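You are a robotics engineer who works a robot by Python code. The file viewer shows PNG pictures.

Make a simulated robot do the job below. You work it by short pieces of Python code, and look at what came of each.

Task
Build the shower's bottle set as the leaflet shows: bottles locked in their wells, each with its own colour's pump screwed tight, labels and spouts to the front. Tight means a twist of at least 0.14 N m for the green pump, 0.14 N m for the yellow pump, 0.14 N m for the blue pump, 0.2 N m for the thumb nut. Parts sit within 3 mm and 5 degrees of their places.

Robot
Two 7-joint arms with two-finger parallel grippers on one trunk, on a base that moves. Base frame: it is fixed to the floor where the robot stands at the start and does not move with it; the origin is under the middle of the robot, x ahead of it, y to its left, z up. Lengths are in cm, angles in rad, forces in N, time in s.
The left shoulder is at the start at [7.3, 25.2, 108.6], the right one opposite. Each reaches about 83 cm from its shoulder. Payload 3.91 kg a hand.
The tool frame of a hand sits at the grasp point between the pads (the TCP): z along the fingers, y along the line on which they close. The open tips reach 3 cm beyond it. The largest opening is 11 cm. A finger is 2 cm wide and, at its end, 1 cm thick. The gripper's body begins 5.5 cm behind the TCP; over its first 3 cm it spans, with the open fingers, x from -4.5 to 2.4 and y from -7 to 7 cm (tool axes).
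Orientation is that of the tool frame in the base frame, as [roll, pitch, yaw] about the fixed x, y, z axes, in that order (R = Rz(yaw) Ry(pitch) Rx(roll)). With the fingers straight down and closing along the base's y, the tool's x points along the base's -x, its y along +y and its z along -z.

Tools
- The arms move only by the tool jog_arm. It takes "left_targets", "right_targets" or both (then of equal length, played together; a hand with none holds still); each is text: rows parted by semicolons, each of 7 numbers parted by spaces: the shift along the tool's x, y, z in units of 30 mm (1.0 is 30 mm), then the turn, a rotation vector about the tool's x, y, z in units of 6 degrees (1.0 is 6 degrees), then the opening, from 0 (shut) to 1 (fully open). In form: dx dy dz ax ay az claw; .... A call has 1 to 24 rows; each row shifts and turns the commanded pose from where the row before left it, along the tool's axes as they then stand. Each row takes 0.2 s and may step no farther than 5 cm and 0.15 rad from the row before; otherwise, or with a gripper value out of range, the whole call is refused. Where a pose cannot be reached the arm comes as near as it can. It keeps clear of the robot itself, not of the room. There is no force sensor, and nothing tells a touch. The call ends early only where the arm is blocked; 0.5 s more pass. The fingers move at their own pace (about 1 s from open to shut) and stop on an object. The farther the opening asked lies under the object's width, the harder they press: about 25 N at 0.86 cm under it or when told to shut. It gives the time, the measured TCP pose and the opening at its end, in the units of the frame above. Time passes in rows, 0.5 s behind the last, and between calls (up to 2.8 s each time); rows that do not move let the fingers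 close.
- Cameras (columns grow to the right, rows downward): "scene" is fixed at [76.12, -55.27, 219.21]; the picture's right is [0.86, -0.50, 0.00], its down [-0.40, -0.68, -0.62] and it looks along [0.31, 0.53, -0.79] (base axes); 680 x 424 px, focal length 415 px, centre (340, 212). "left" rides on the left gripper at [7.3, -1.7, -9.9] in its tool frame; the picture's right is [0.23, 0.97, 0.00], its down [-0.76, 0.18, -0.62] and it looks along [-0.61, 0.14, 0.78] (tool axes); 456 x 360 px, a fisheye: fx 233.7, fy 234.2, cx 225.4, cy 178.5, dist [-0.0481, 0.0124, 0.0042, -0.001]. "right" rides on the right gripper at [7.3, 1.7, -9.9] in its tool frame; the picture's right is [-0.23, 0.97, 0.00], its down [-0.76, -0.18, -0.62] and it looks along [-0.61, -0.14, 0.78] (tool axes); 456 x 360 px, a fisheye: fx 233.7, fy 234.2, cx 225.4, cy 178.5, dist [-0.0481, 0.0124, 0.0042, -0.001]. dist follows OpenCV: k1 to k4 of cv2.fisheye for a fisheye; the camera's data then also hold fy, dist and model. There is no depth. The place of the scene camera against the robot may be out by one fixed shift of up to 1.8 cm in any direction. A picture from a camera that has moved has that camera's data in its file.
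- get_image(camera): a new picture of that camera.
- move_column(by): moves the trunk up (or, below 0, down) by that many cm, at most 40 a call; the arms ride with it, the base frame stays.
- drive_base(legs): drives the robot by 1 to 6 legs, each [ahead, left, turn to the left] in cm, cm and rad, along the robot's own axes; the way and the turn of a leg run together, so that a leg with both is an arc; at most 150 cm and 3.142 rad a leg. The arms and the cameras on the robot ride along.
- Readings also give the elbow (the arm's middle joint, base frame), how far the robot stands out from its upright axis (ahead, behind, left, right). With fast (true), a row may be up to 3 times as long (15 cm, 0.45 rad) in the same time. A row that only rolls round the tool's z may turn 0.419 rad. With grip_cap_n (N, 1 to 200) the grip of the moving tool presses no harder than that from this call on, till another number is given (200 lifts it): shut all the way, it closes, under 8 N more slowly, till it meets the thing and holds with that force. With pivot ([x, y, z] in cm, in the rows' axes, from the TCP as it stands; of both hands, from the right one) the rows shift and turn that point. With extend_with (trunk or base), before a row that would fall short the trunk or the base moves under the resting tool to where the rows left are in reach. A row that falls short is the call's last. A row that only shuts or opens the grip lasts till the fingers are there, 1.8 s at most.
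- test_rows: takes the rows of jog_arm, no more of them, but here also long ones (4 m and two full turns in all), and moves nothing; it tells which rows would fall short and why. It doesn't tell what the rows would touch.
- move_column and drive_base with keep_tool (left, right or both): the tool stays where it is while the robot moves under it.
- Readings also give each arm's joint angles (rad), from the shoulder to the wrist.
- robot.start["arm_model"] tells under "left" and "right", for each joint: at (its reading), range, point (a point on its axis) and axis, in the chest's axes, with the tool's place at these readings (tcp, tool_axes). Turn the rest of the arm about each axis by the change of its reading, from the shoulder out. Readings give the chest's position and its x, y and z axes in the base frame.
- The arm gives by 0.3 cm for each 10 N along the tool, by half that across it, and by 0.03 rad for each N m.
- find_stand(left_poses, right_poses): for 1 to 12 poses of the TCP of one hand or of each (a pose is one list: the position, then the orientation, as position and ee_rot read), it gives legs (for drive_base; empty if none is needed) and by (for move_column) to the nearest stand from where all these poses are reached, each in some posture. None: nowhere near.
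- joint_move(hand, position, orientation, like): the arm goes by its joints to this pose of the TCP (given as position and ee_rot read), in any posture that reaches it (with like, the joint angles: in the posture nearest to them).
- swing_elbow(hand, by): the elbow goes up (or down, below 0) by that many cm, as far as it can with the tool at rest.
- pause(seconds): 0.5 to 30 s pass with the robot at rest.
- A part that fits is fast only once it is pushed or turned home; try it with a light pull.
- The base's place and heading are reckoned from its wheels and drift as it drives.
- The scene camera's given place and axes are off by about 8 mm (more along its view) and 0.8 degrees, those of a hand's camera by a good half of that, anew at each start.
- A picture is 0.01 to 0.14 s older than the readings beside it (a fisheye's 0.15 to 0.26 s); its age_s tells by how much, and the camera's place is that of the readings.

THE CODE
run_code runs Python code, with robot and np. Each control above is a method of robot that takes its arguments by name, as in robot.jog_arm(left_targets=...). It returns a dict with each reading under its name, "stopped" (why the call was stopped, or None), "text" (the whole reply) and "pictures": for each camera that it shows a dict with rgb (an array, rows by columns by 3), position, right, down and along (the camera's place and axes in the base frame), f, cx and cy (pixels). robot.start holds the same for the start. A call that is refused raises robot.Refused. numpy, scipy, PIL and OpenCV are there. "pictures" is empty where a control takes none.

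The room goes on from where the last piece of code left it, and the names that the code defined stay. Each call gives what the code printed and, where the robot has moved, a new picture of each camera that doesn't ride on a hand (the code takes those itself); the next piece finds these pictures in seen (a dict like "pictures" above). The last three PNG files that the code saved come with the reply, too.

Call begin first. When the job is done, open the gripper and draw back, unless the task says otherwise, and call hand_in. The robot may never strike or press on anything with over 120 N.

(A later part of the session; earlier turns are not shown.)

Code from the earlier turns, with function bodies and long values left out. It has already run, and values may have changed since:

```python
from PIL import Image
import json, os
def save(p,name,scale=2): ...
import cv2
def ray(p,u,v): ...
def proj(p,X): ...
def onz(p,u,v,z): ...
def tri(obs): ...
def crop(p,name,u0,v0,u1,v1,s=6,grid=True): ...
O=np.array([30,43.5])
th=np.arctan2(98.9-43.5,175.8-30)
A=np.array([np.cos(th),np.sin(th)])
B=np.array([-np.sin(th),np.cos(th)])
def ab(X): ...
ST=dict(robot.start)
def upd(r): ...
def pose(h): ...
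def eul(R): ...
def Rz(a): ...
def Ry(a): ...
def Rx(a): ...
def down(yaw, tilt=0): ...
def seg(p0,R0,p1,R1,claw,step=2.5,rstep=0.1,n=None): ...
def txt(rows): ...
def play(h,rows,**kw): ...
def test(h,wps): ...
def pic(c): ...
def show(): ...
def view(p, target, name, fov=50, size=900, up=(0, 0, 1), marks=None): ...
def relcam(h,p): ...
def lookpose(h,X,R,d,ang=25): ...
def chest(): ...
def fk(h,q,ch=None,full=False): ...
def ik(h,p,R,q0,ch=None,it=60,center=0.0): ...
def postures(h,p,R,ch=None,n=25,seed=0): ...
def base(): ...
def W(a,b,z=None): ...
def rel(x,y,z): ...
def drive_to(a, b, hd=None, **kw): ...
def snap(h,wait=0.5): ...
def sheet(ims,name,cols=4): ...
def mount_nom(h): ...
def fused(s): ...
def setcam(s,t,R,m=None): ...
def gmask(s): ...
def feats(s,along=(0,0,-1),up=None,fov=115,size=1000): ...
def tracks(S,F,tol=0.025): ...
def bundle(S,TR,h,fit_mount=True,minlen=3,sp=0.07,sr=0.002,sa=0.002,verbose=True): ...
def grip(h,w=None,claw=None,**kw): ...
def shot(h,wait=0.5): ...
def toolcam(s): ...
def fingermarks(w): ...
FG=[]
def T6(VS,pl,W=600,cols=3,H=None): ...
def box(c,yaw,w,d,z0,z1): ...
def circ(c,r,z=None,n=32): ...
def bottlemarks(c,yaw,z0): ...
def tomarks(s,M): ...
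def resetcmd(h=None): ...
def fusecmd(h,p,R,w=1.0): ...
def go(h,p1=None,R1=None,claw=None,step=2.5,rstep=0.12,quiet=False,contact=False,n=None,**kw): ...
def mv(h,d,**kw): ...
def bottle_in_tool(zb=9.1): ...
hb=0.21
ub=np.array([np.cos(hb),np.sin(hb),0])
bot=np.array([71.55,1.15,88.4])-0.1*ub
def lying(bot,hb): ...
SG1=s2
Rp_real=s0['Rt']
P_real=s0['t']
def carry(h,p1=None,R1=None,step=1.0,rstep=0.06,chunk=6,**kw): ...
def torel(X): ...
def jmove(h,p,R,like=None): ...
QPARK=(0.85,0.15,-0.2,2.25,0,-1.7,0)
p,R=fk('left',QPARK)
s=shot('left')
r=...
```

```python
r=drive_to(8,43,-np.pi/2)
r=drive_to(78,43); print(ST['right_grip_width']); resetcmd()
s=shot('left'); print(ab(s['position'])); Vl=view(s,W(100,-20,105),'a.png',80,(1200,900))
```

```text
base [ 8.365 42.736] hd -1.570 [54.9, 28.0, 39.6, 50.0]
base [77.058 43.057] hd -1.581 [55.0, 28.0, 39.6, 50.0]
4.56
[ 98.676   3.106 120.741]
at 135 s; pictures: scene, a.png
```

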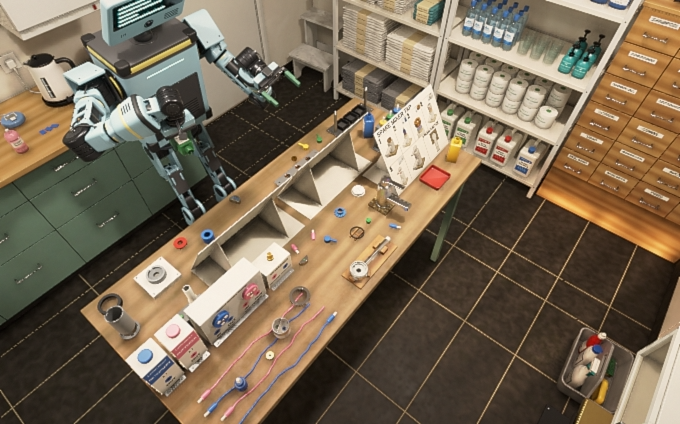

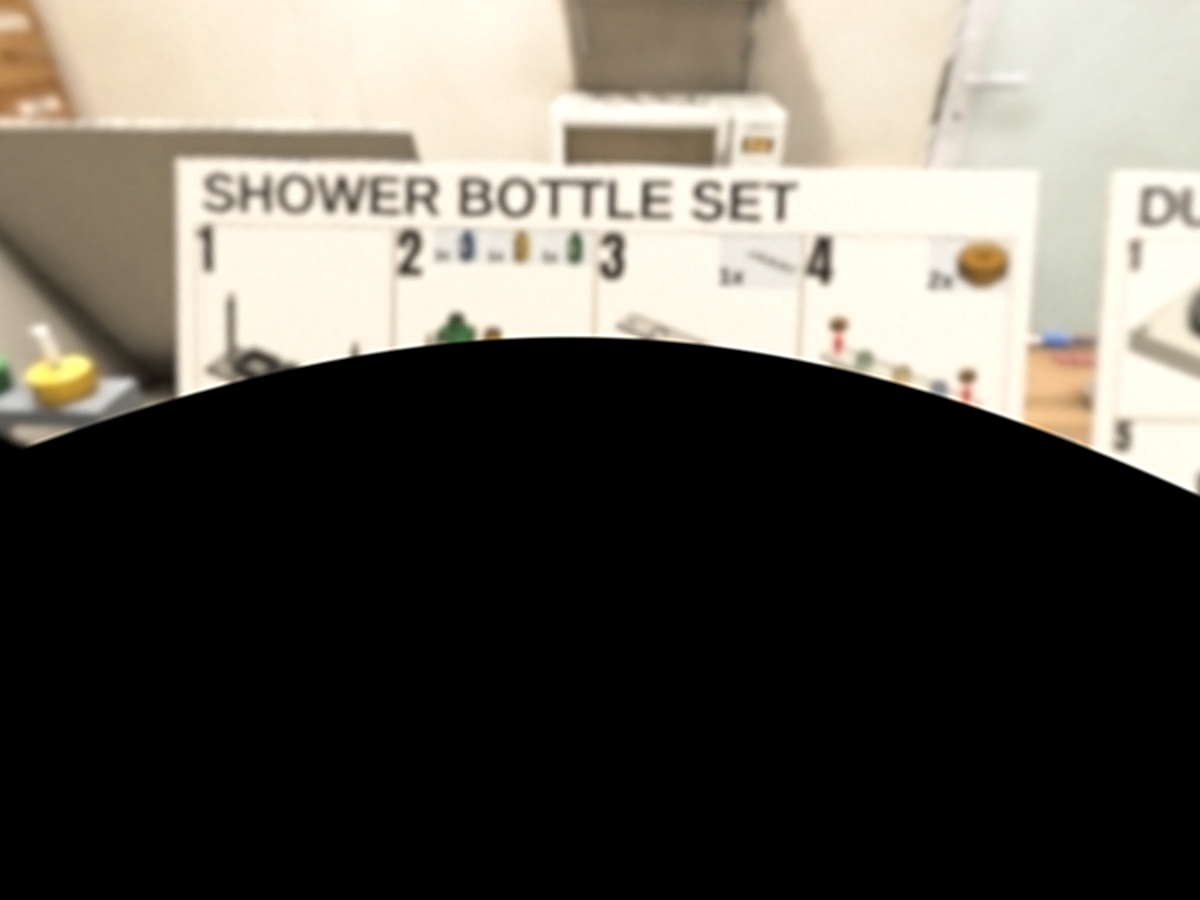

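```python
HF=th-np.pi/2
Rl=down(HF,np.radians(45)); Xl=W(100,-21,99); pl=lookpose('left',Xl,Rl,28); print(ab(pl))
print(test('left',[(pl,Rl)])['text'])
go('left',pl,Rl); print(ST['left_joint angles'],torel(ST['left_elbow']))
LF0=shot('left'); Vl=view(LF0,Xl,'a.png',85,(1500,1100))
```

```text
[ 99.745  -6.915 106.715]
every row is in reach
left at [125.59  72.37 106.61] err [-0.11 -0.09 -0.1 ] rot [ 0.     0.004 -0.005] w 10.99
[0.578, 0.195, -0.183, 2.14, 0.119, -1.752, 0.267] [17.147 30.536 97.01 ]
at 137 s; pictures: scene, a.png
```

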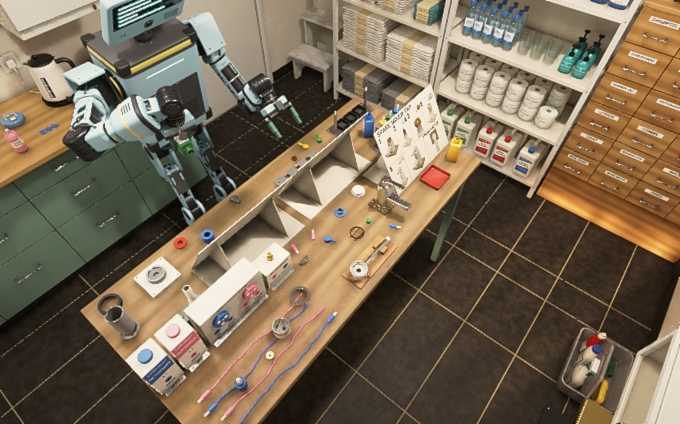

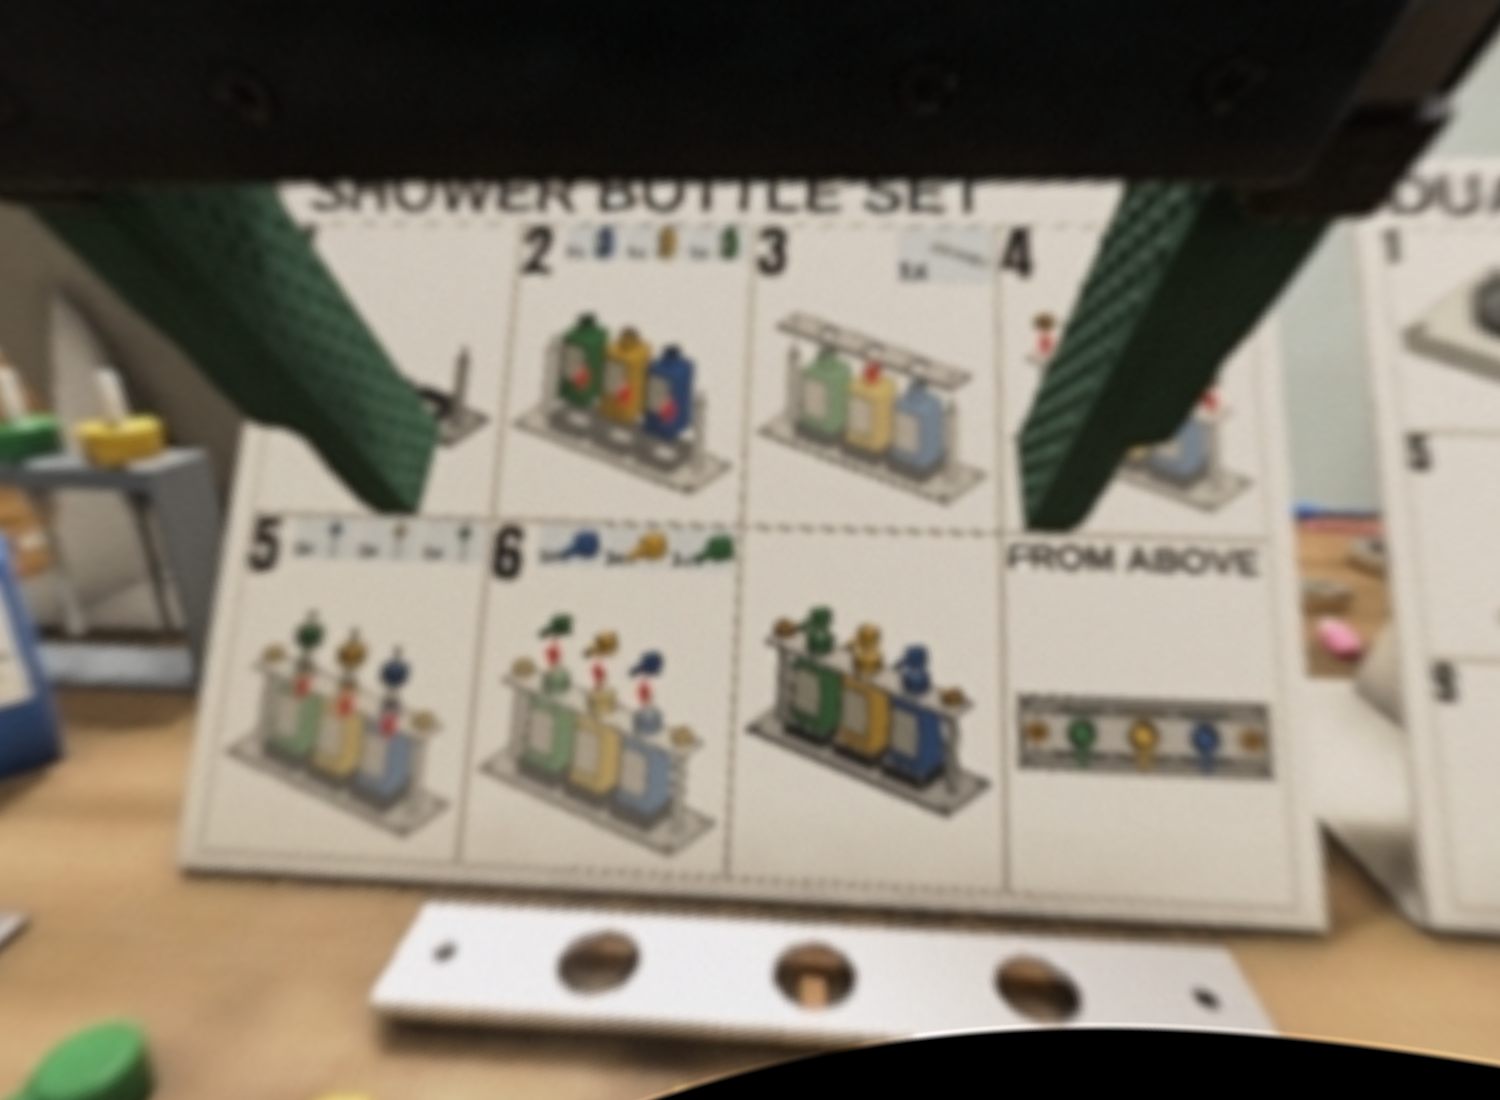

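```python
# leaflet plane from two views
Vl0=Vl
pl=lookpose('left',W(110,-21,100),Rl,23); print(ab(pl)); go('left',pl,Rl)
LF1=shot('left'); V1=view(LF1,W(110,-21,99),'a.png',70,(1100,1100))
pl=lookpose('left',W(89,-21,100),Rl,23); go('left',pl,Rl)
LF2=shot('left'); V2=view(LF2,W(90,-21,99),'b.png',70,(1100,1100))
```

```text
[110.094 -11.602 106.009]
left at [137.01  71.72 106.15] err [-0.03 -0.04  0.14] rot [-0.002 -0.004 -0.   ] w 10.99
left at [117.31  64.25 106.09] err [-0.1  -0.05  0.08] rot [-0.002 -0.004  0.002] w 10.99
at 142 s; pictures: scene, a.png, b.png
```

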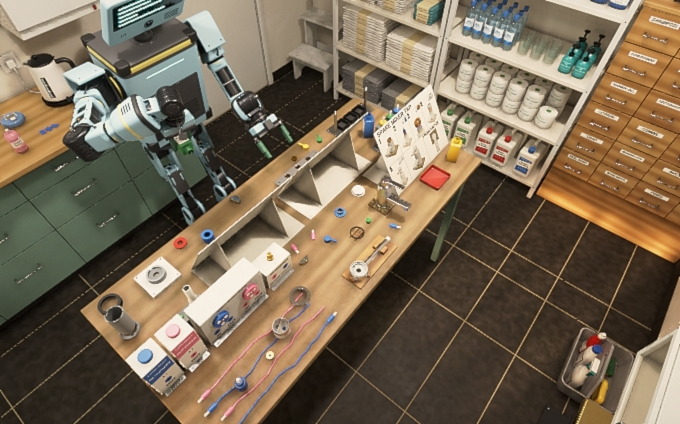

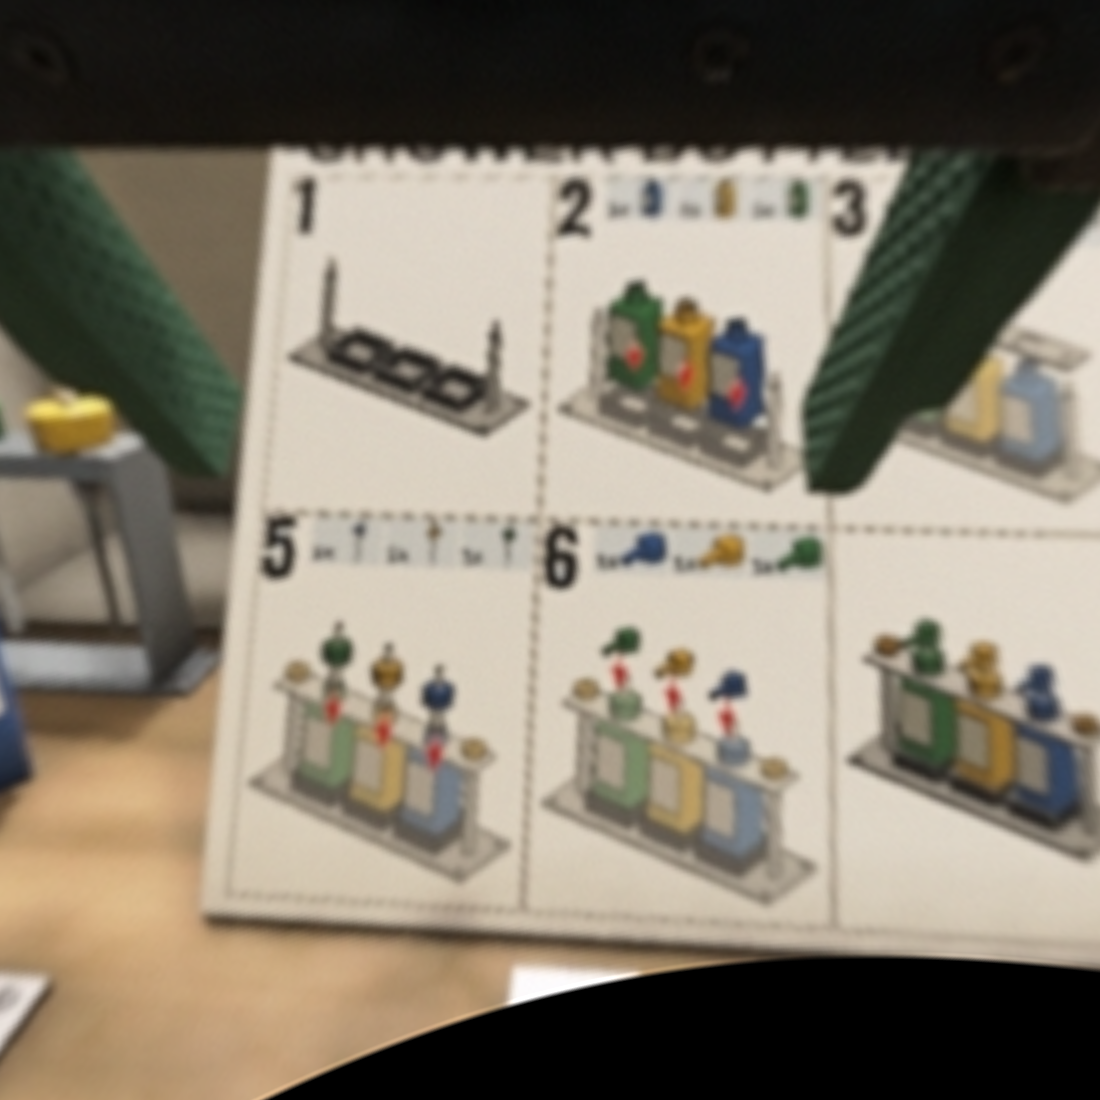

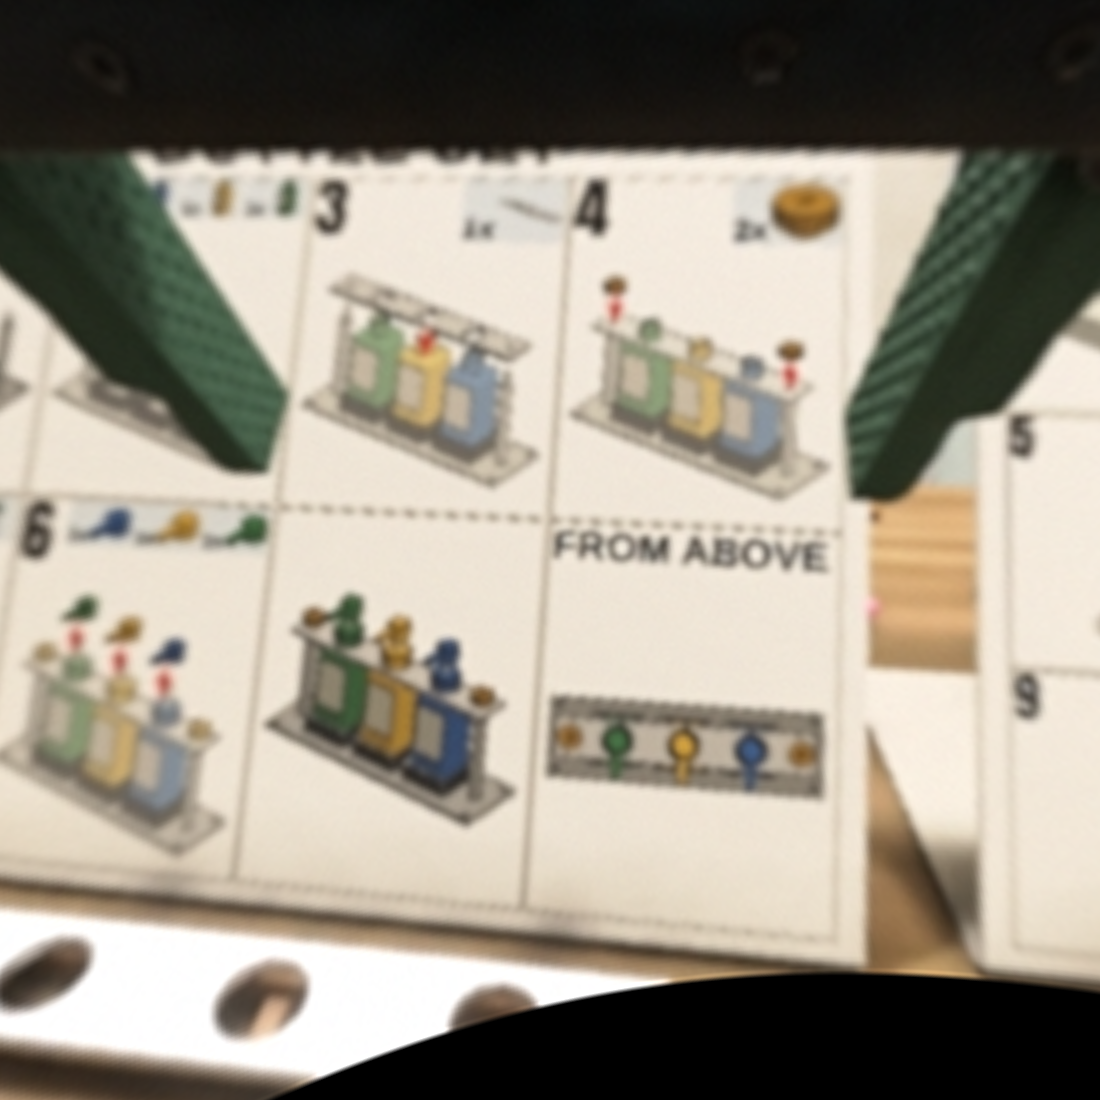

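```python
go('left',W(100,-2,120),down(HF,np.radians(35)))
r=drive_to(122,36); resetcmd(); print(ST['right_grip_width'])
Rl=down(HF,0.1); pl=lookpose('left',W(139,-14,88),Rl,42); print(ab(pl)); print(test('left',[(pl,Rl)])['text'])
for o in postures('left',pl,Rl,n=20): print(o[0],round(o[1],2),ab(o[2]))
print(ST['left_joint angles'])
```

```text
left at [124.31  77.3  120.23] err [0.12 0.15 0.23] rot [ 0.002 -0.002  0.001] w 10.99
base [120.865  35.569] hd -1.582 [53.5, 28.0, 53.3, 50.0]
4.56
[137.767  -0.843 114.893]
every row is in reach
[ 1.996  0.792 -1.609  2.16  -1.418  1.577 -1.761] 0.35 [167.366   9.692 132.289]
[ 1.822  0.784 -1.409  2.16   1.665 -1.708  1.396] 0.3 [167.178   8.792 128.541]
[-0.543  2.548  0.822  2.16   2.016 -1.064  1.219] 0.02 [162.632  14.388 146.318]
[1.237, 0.707, -0.613, 2.189, 0.951, -2.019, 0.951]
at 149 s; pictures: scene
```

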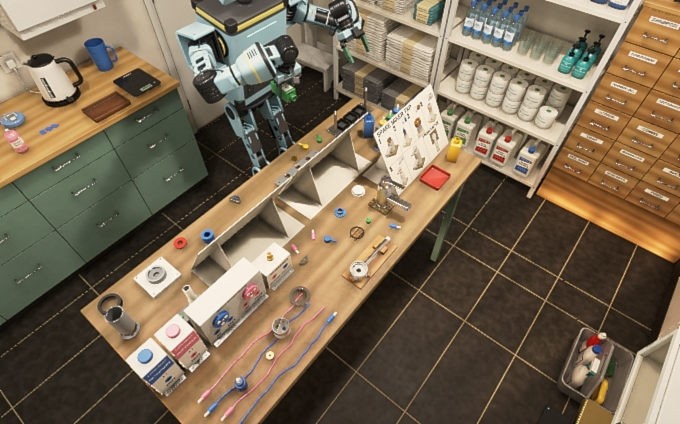

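```python
r=upd(robot.swing_elbow(hand='left',by=18)); resetcmd('left'); print(ST['left_joint angles'])
go('left',pl,Rl); print(ST['left_joint angles'])
LK0=shot('left'); view(LK0,W(136,-14,88),'a.png',75,(1400,1000))
```

```text
[2.105, 0.988, -1.669, 2.19, 1.3, -1.419, 1.237]
left at [158.99  91.88 114.71] err [-0.09  0.23 -0.18] rot [-0.003 -0.001 -0.003] w 10.99
[2.039, 0.796, -1.66, 2.171, 1.731, -1.541, 1.379]
at 153 s; pictures: scene, a.png
```

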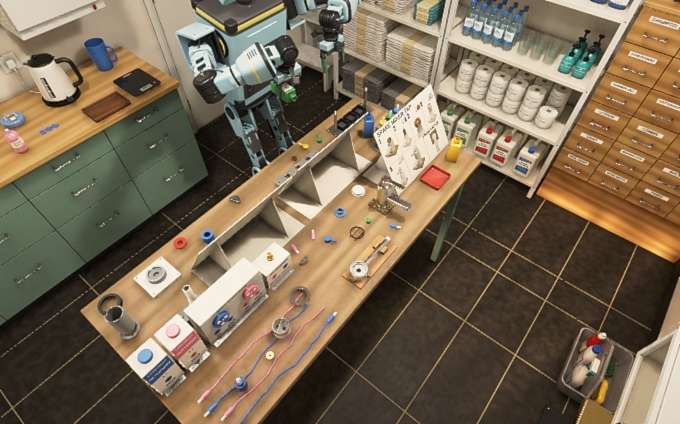

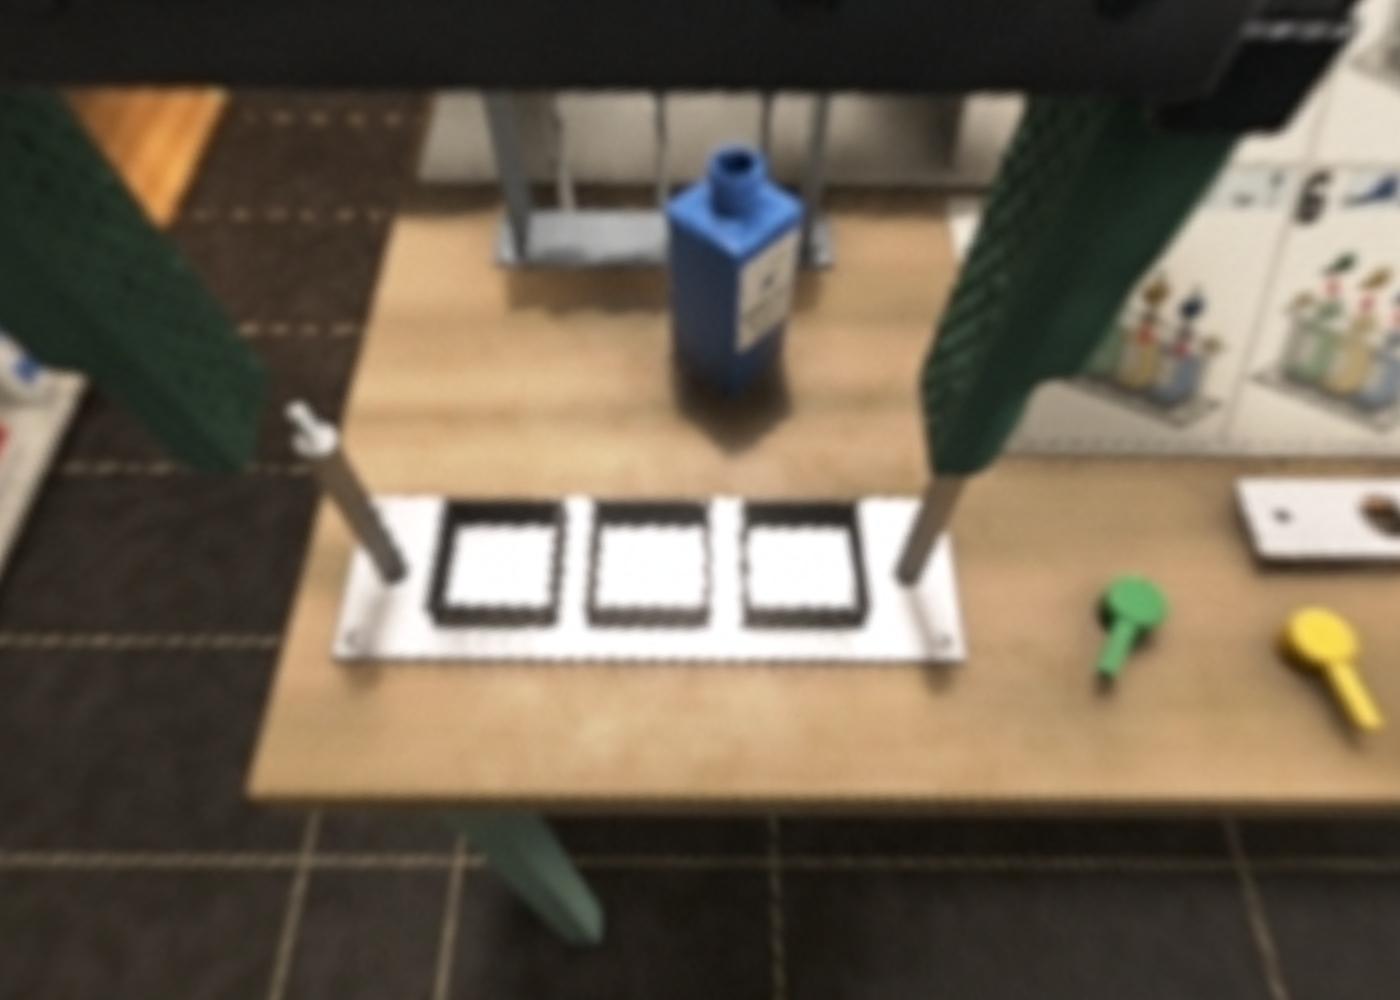

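```python
Xc=W(137,-11,87)
wps=[]
for yaw,tilt,d in [(0,-0.15,35),(0.7,-0.1,36),(1.3,-0.3,35),(0.3,0.35,38),(-0.7,0.1,38),(-1.4,-0.1,37),(-2.1,-0.3,35),(-3.0,-0.4,35),(-1.5,-0.45,34),(-0.3,-0.4,34)]:
    R=down(HF+yaw,tilt); p=lookpose('left',Xc,R,d); wps.append((p,R)); print(ab(p))
print(test('left',wps)['text'])
```

```text
[136.256  -6.877 109.613]
[132.785  -7.259 110.321]
[136.129 -11.53  109.975]
[131.19    4.555 106.983]
[143.433  -1.882 110.463]
[142.67   -9.125 111.262]
[137.977 -10.71  109.975]
[137.511  -9.311 109.93 ]
[134.228 -10.521 108.824]
[135.872 -12.364 108.933]
every row is in reach
at 153 s; pictures: scene
```

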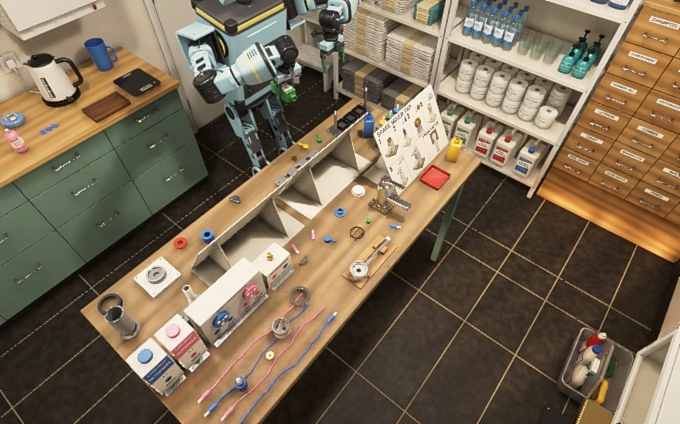

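```python
CL=[LK0]
for p,R in wps:
    r=go('left',p,R,rstep=0.14,quiet=True)
    if r['stopped']: break
    CL.append(shot('left'))
UPB=(-B[0],-B[1],0)
sheet([view(s,Xc,None,70,450,up=UPB)['rgb'] for s in CL],'a.png',4)
FL=[feats(s) for s in CL]; print([len(f[0]) for f in FL])
TR_L=tracks(CL,FL); print(len(TR_L),np.bincount([len(t) for t in TR_L]))
XL=bundle(CL,TR_L,'left')
```

```text
[634, 586, 628, 450, 378, 614, 554, 522, 453, 565, 518]
413 [  0   0 283  78  35  10   3   1   2   1]
122 445 rms px 0.73 [ 0.26  -0.068  0.281] [ 0.263 -0.419 -0.119]
119 434 rms px 0.40 [ 0.26  -0.075  0.296] [ 0.264 -0.425 -0.137]
118 430 rms px 0.38 [ 0.267 -0.077  0.288] [ 0.263 -0.427 -0.134]
112 399 rms px 0.31 [ 0.238 -0.066  0.317] [ 0.263 -0.42  -0.115]
sd [0.138 0.048 0.281] [0.056 0.07  0.171]
[[ 0.079  0.006 -0.017 -1.535  0.104  1.068 59.   ]
 [-0.024  0.006  0.038 -0.676 -0.332 -1.466 70.   ]
 [-0.039 -0.002  0.027  0.353  0.115 -0.328 28.   ]
 [ 0.034 -0.02   0.004 -0.12  -0.568  0.398 15.   ]
 [-0.054 -0.039  0.029 -0.695  0.679  1.197 40.   ]
 [-0.03   0.019 -0.004  1.395  0.015 -0.122  4.   ]
 [-0.    -0.034  0.003  0.161  0.201 -0.441 17.   ]
 [ 0.043  0.005  0.011 -0.836 -1.769  0.264 28.   ]
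 [-0.083 -0.034  0.001  1.202  0.909 -0.212 50.   ]
 [-0.003  0.103 -0.055 -0.049  0.045 -0.623 32.   ]
 [ 0.076 -0.011 -0.036  0.446  0.004 -0.295 56.   ]]
at 177 s; pictures: scene, a.png
```

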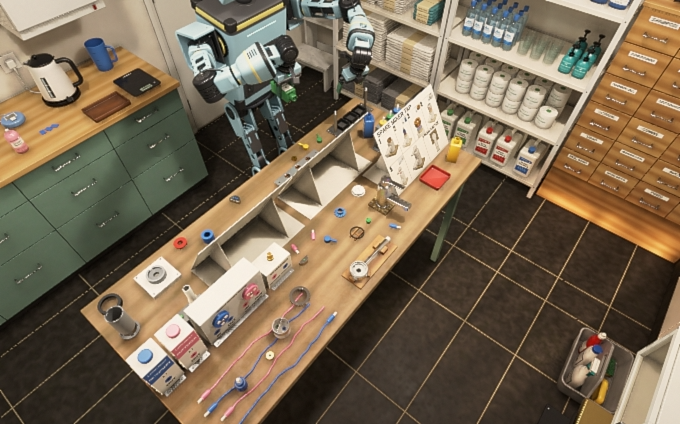

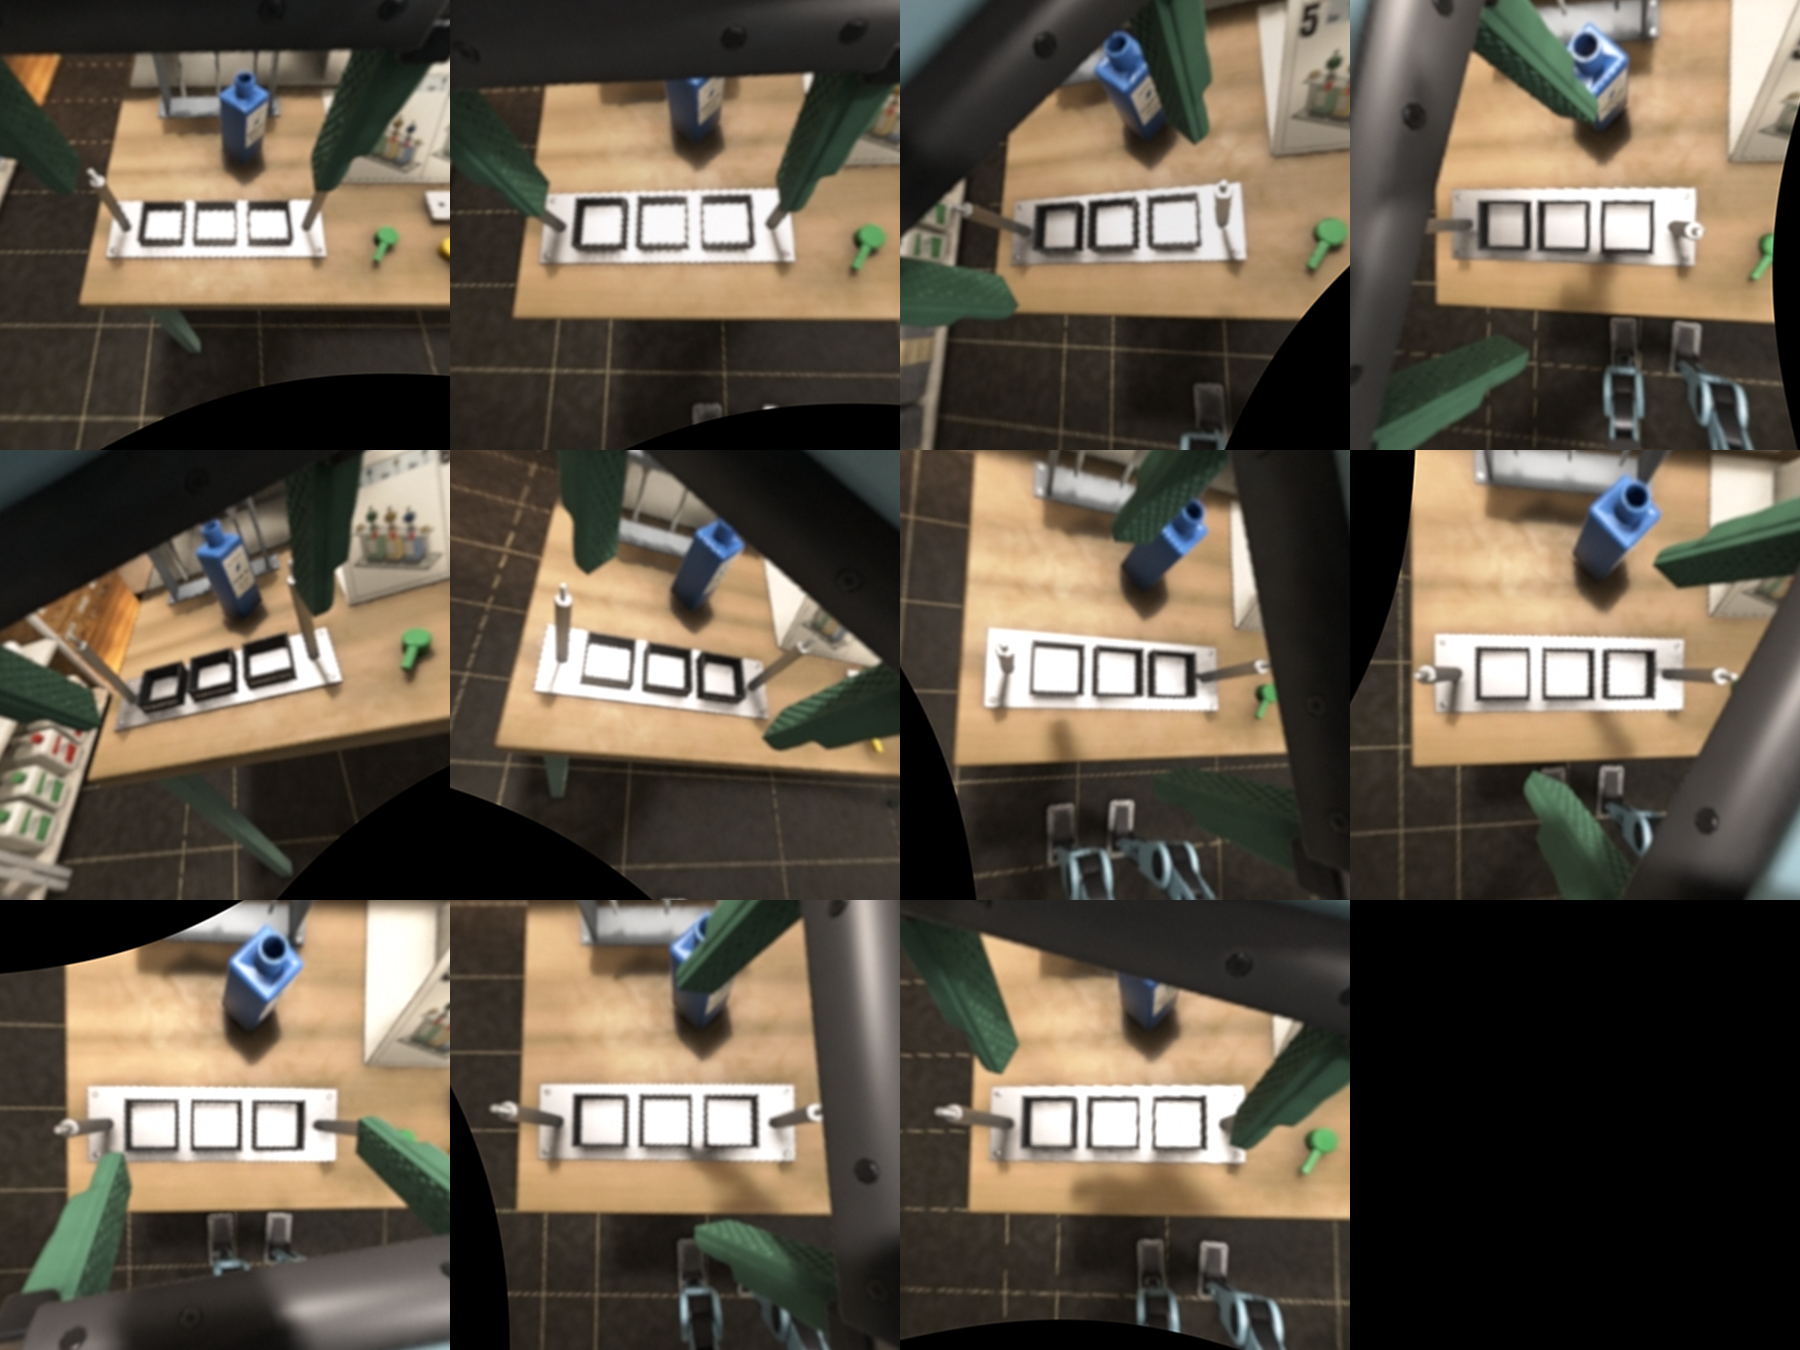

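```python
from PIL import ImageDraw
def ortho(s,a0,a1,b0,b1,z,sc=40,name=None,marks=None,ticks=True):
    # as seen from the left aisle: +a to the left, -b upward
    Wd=int((a1-a0)*sc);Hh=int((b1-b0)*sc)
    uu,vv=np.meshgrid(np.arange(Wd),np.arange(Hh)); a=a1-uu/sc; b=b0+vv/sc
    X=np.concatenate([O+a[...,None]*A+b[...,None]*B,np.full((Hh,Wd,1),z)],-1)
    m=proj(s,X).astype(np.float32); im=cv2.remap(s['rgb'],m[...,0],m[...,1],cv2.INTER_CUBIC)
    if marks is not None:
        for Mk in marks:
            Mk=np.atleast_2d(Mk); o=s['position']; Q=o+(Mk-o)*((z-o[2])/(Mk[:,2]-o[2]))[:,None]
            uv=np.c_[(a1-(Q[:,:2]-O)@A)*sc,((Q[:,:2]-O)@B-b0)*sc]
            if len(uv)==1: cv2.drawMarker(im,(int(round(uv[0,0])),int(round(uv[0,1]))),(255,0,255),cv2.MARKER_CROSS,12,1)
            else: cv2.polylines(im,[np.round(uv*16).astype(np.int32)],False,(255,0,255),1,cv2.LINE_AA,4)
    if ticks:
        I=Image.fromarray(im); d=ImageDraw.Draw(I); st=1 if sc>=35 else 2
        for k in range(int(np.ceil(a0)),int(a1)+1,st): x=(a1-k)*sc; d.line([(x,0),(x,7)],fill=(0,0,255)); d.text((x+2,7),str(k),fill=(0,0,255))
        for k in range(int(np.ceil(b0)),int(b1)+1,st): y=(k-b0)*sc; d.line([(0,y),(7,y)],fill=(0,0,255)); d.text((9,y-5),str(k),fill=(0,0,255))
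        im=np.array(I)
    if name: Image.fromarray(im).save(name)
    return im
def vm(p,target,fov,size,up,marks=None):
    view(p,target,'/tmp/t.png',fov,size,up,marks); return np.array(Image.open('/tmp/t.png'))
go('left',W(143,-12,108),down(HF,-0.3))
FGL=[]
for c in(1,0.5,0.2):
    grip('left',claw=c); FGL.append(shot('left'))
grip('left',claw=1)
sheet([vm(toolcam(s),[0,0,1],70,(900,500),(-1,0,0),fingermarks(s['w'])) for s in FGL+FG[:1]],'a.png',2)
sheet([ortho(CL[i],121,157,-15,-3,86.6,44) for i in (8,9,1)],'b.png',1)
```

```text
left at [167.96  83.1  107.93] err [ 0.02  0.02 -0.07] rot [0.001 0.004 0.004] w 10.99
left width 10.99
left width 5.5
left width 2.22
left width 10.96
at 182 s; pictures: scene, t.png, a.png, b.png
```

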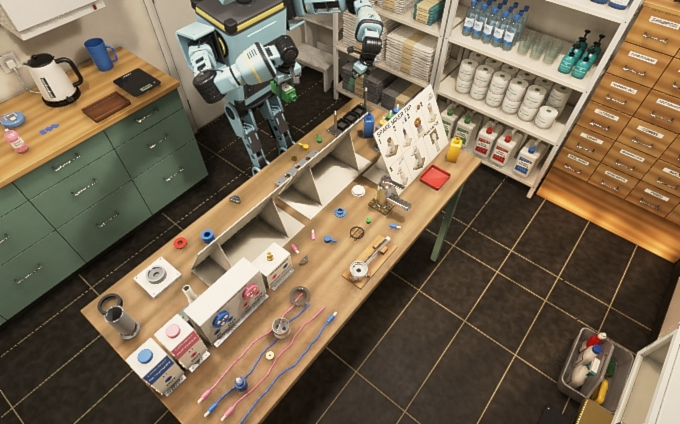

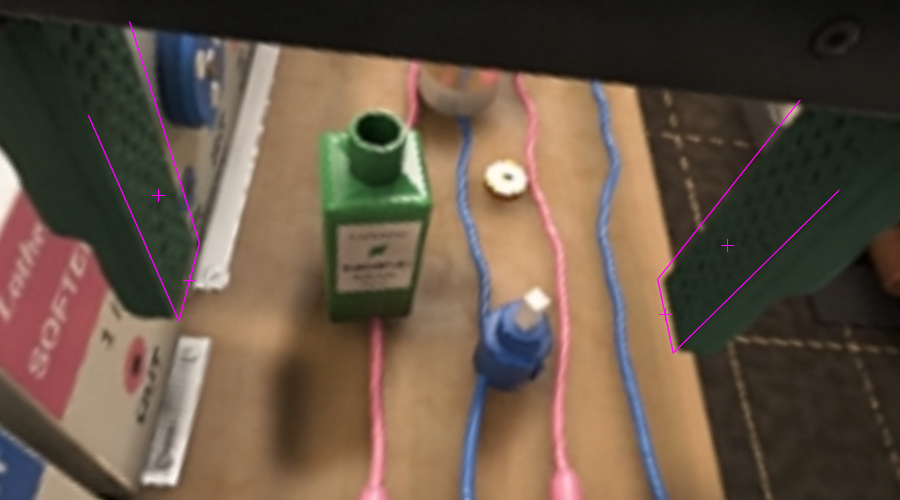

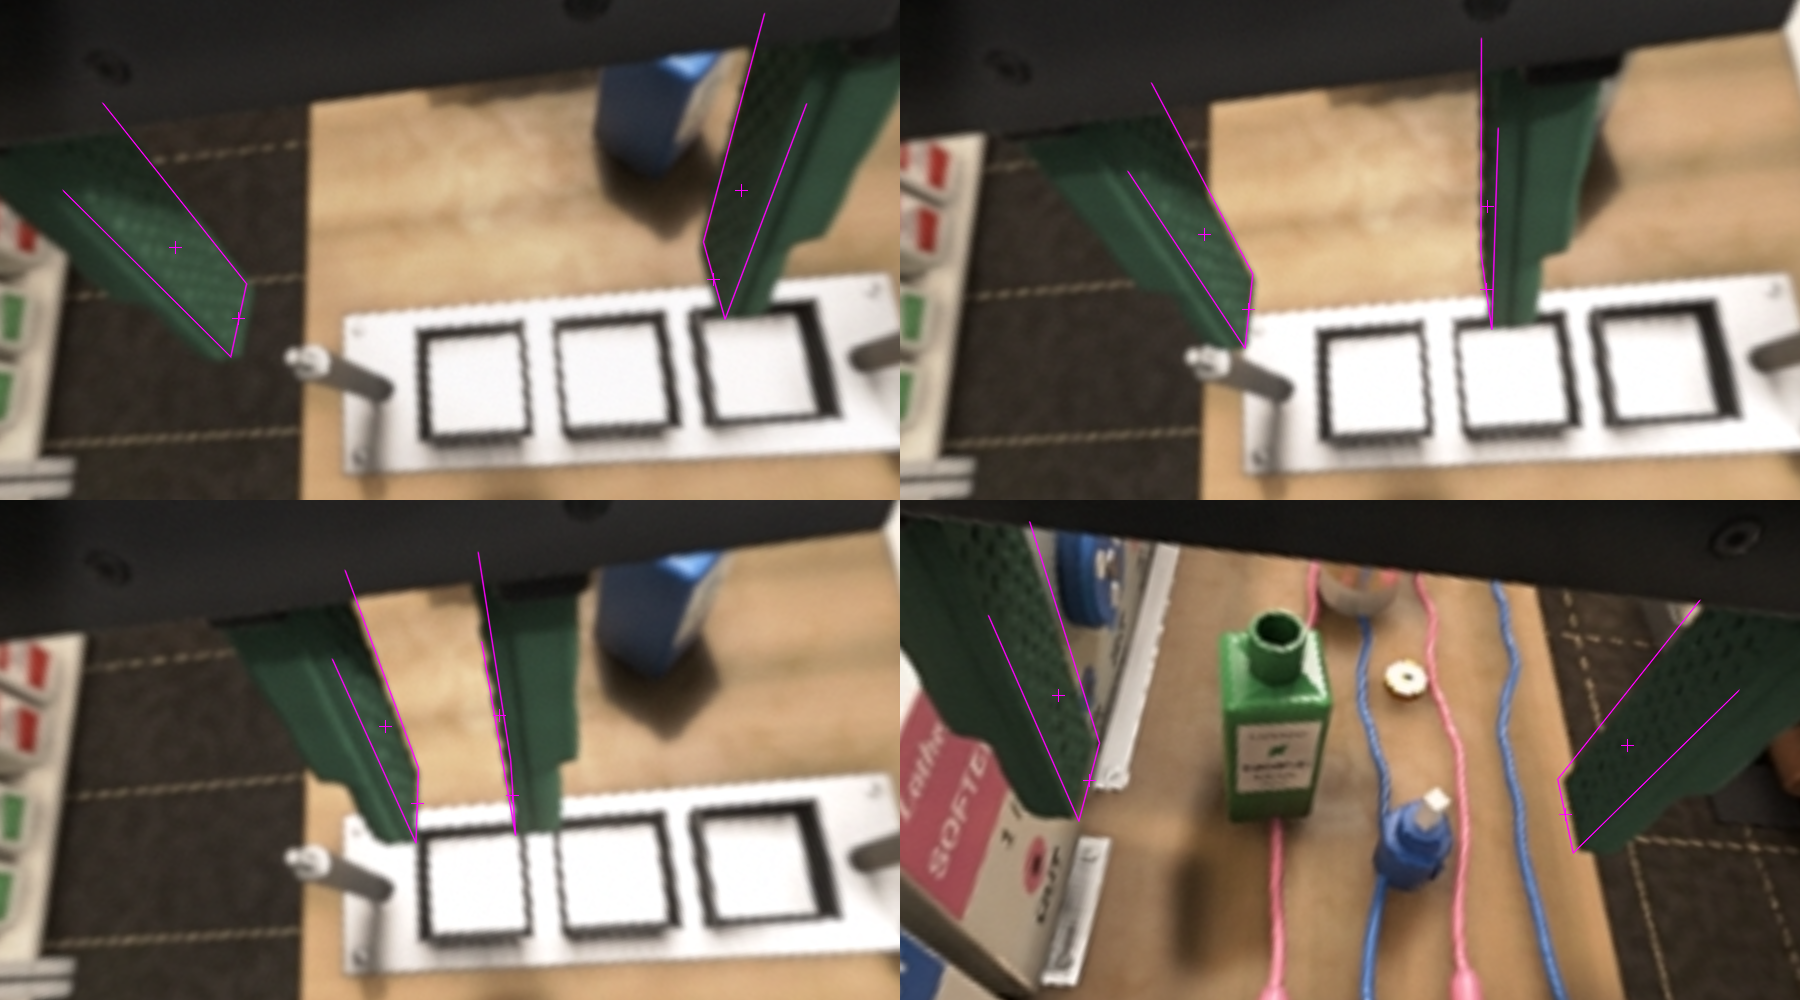

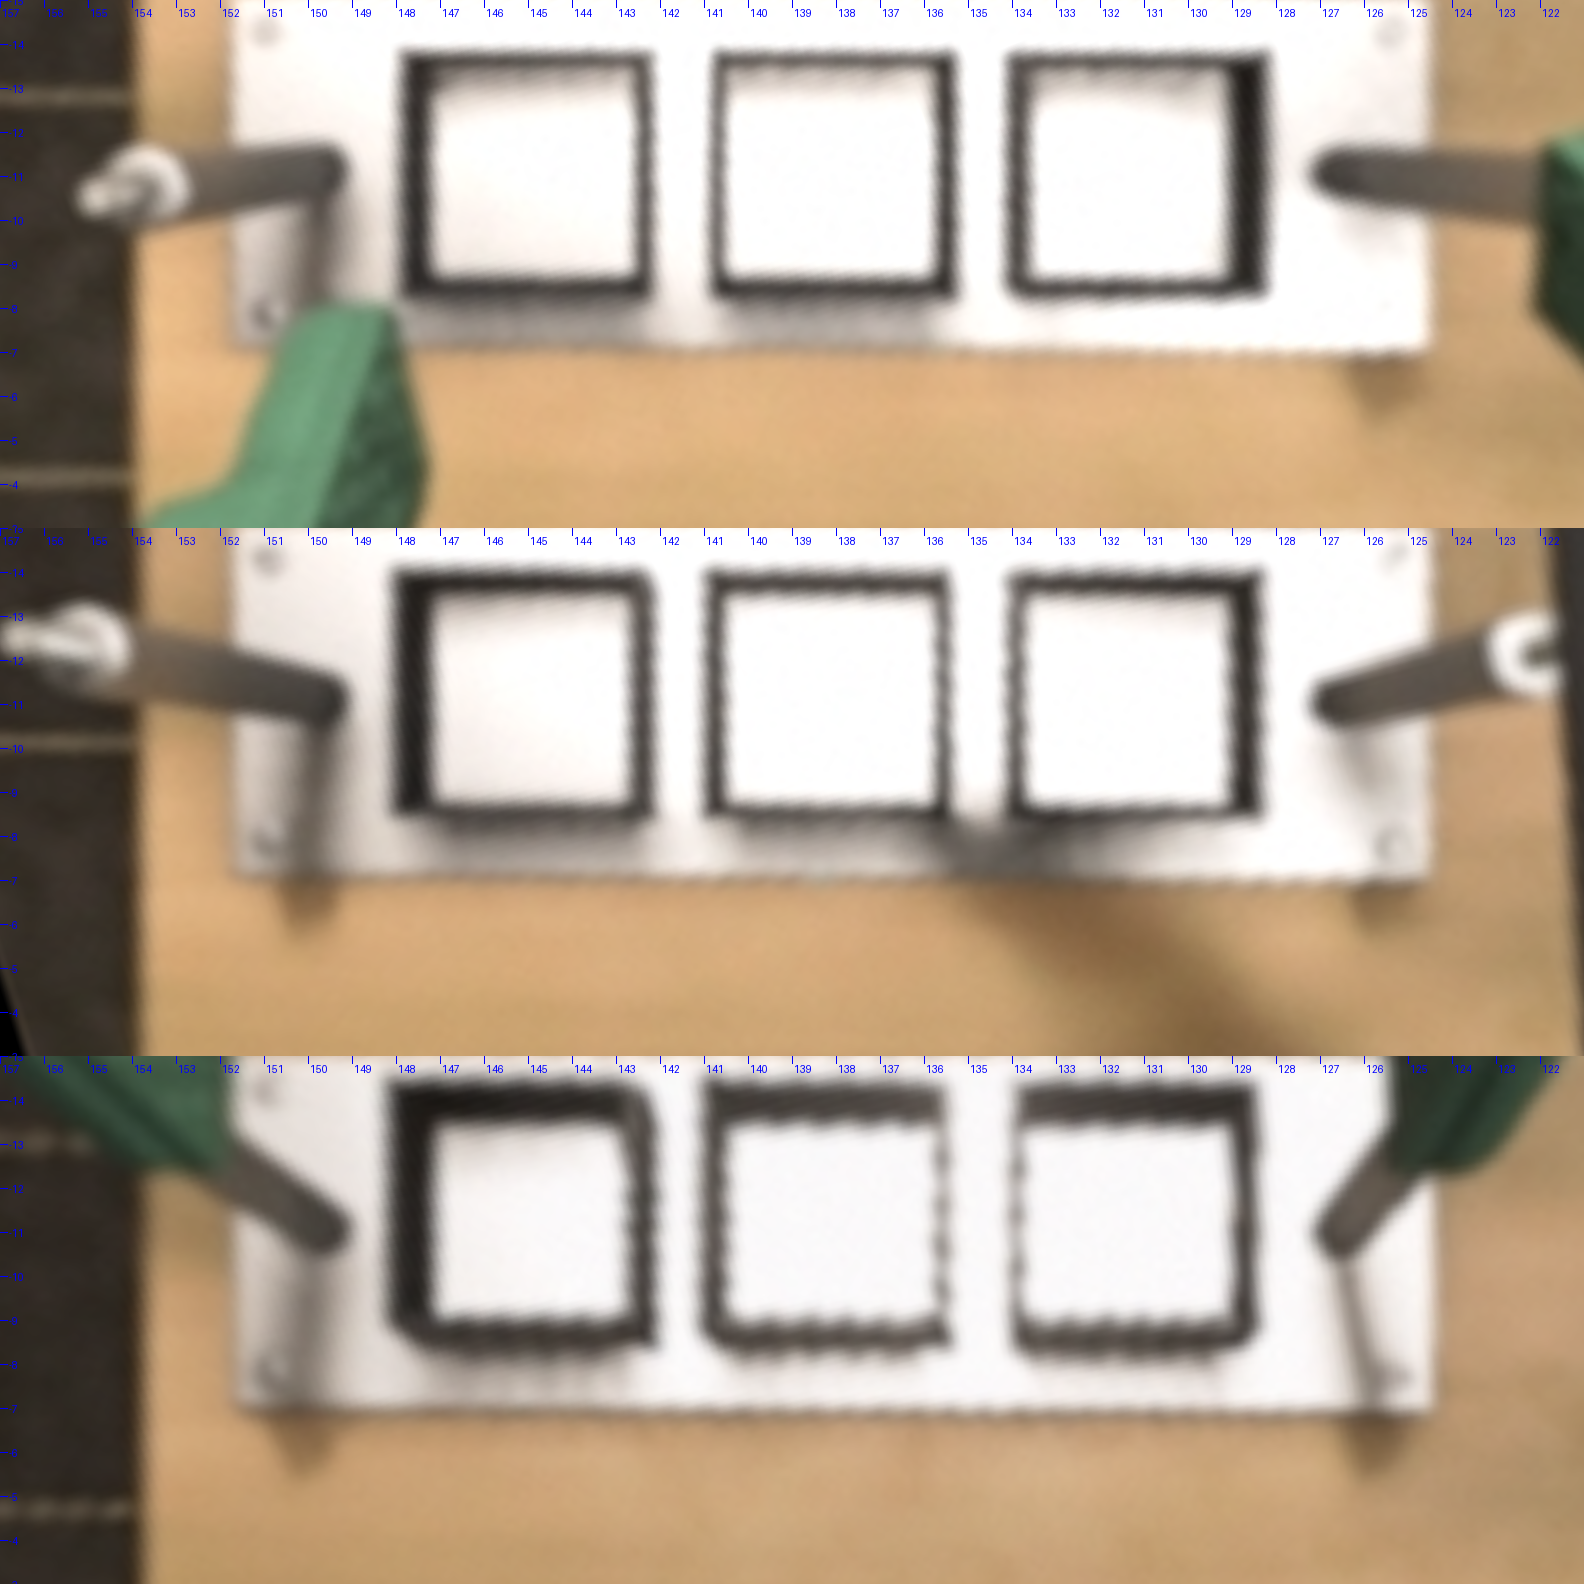

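```python
os.remove('/tmp/t.png')
def vm(p,target,fov,size,up,marks=None):
    V=view(p,target,None,fov,size,up); im=V['rgb'].copy()
    for X in (marks or []):
        X=np.array(X,float)
        if X.ndim==1:
            u,v=proj(V,X); cv2.drawMarker(im,(int(round(u)),int(round(v))),(255,0,255),cv2.MARKER_CROSS,12,1)
        else: cv2.polylines(im,[np.round(proj(V,X)*16).astype(np.int32)],False,(255,0,255),1,cv2.LINE_AA,4)
    return im
# bottle's frame in the right tool's frame (origin: centre of its foot; z up its axis; label on -x)
Rb_w=Rz(hb)@Ry(np.pi/2); bot2=bot+0.4*ub
Rb_t=Rp_real.T@Rb_w; pb_t=Rp_real.T@(bot2-P_real); pb_t[1]=0
print(Rb_t,pb_t)
def bmodel(w=4.75): return box([0,0],0,w,w,0,10.1)+[circ([0,0],1.2,12.5)]
sR=shot('right')
sheet([vm(toolcam(s),[0,0,1],70,(700,600),(-1,0,0),[m@Rb_t.T+pb_t for m in bmodel()]) for s in (SG1,sR)],'a.png',2)
def chest_at(a,b,hd,x=-1.0,z=125.9,pitch=0.146):
    Rr=Rz(th+hd); return np.r_[W(a,b),0]+Rr@[x,0,z], Rr@Ry(pitch)
for yawoff in (0,0.3):
    Rt=Rz(HF+yawoff)@Rb_t.T; pt=W(138,-3.8,86.1)-Rt@pb_t
    for st in [(160,48),(150,50),(140,52)]:
        for ch in [chest_at(*st,-np.pi/2),chest_at(*st,-np.pi/2,5.2,113.5,0.45)]:
            o=postures('right',pt,Rt,ch,n=10)
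            print(yawoff,st,round(ch[0][2]),[(x[0].round(2).tolist(),round(x[1],2)) for x in o[:2]])
```

```text
[[ 0.204 -0.     0.979]
 [-0.005 -1.     0.001]
 [ 0.979 -0.005 -0.204]] [-6.073  0.     2.594]
0 (160, 48) 126 [([0.35, 0.61, -0.75, 1.88, -0.68, -0.82, -1.8], np.float64(0.63)), ([0.31, 0.57, -0.69, 1.88, 2.46, 0.78, 1.28], np.float64(0.4))]
0 (160, 48) 114 [([0.73, 0.79, -0.76, 2.36, -0.41, -1.19, -1.99], np.float64(0.15)), ([0.47, 0.47, -0.41, 2.36, 2.79, 1.04, 0.73], np.float64(0.07))]
0 (150, 50) 126 [([0.52, 0.39, -0.94, 1.74, -0.74, -0.97, -1.8], np.float64(0.78)), ([0.38, 0.27, -0.72, 1.74, 2.36, 0.83, 1.15], np.float64(0.5))]
0 (150, 50) 114 [([0.9, 0.48, -0.95, 2.21, -0.52, -1.35, -2.07], np.float64(0.3)), ([0.63, 0.22, -0.64, 2.21, 2.57, 1.14, 0.72], np.float64(0.29))]
0 (140, 52) 126 [([0.67, 0.15, -1.09, 1.49, -0.78, -1.07, -1.74], np.float64(0.56)), ([0.48, 0.01, -0.79, 1.49, 2.22, 0.87, 1.19], np.float64(0.41))]
0 (140, 52) 114 [([1.03, 0.2, -1.08, 1.97, -0.6, -1.42, -2.06], np.float64(0.55)), ([0.69, -0.07, -0.73, 1.97, 2.37, 1.12, 0.71], np.float64(0.33))]
0.3 (160, 48) 126 [([0.27, 0.67, -0.58, 1.86, -0.39, -0.39, -2.1], np.float64(0.66)), ([0.39, 0.77, -0.77, 1.86, -0.58, -0.46, -1.78], np.float64(0.66))]
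0.3 (160, 48) 114 [([0.76, 1.04, -0.76, 2.34, -0.24, -0.78, -1.92], np.float64(0.17)), ([0.4, -0.22, 0.21, 2.34, 0.52, -1.08, 2.54], np.float64(0.17))]
0.3 (150, 50) 126 [([0.58, 0.57, -0.99, 1.77, -0.6, -0.65, -1.8], np.float64(0.74)), ([0.57, 0.57, -0.98, 1.77, 2.55, 0.64, 1.33], np.float64(0.31))]
0.3 (150, 50) 114 [([1.02, 0.74, -1.04, 2.25, -0.29, -1.03, -1.98], np.float64(0.26)), ([0.39, -0.4, -0.04, 2.25, 0.21, -0.95, 2.56], np.float64(0.0))]
0.3 (140, 52) 126 [([0.73, 0.33, -1.15, 1.58, -0.63, -0.77, -1.76], np.float64(0.73)), ([0.61, 0.26, -0.97, 1.58, 2.51, 0.68, 1.2], np.float64(0.35))]
0.3 (140, 52) 114 [([1.17, 0.44, -1.19, 2.06, -0.35, -1.17, -1.98], np.float64(0.45)), ([0.82, 0.22, -0.81, 2.06, 2.78, 1.02, 0.72], np.float64(0.08))]
at 183 s; pictures: scene, a.png
```

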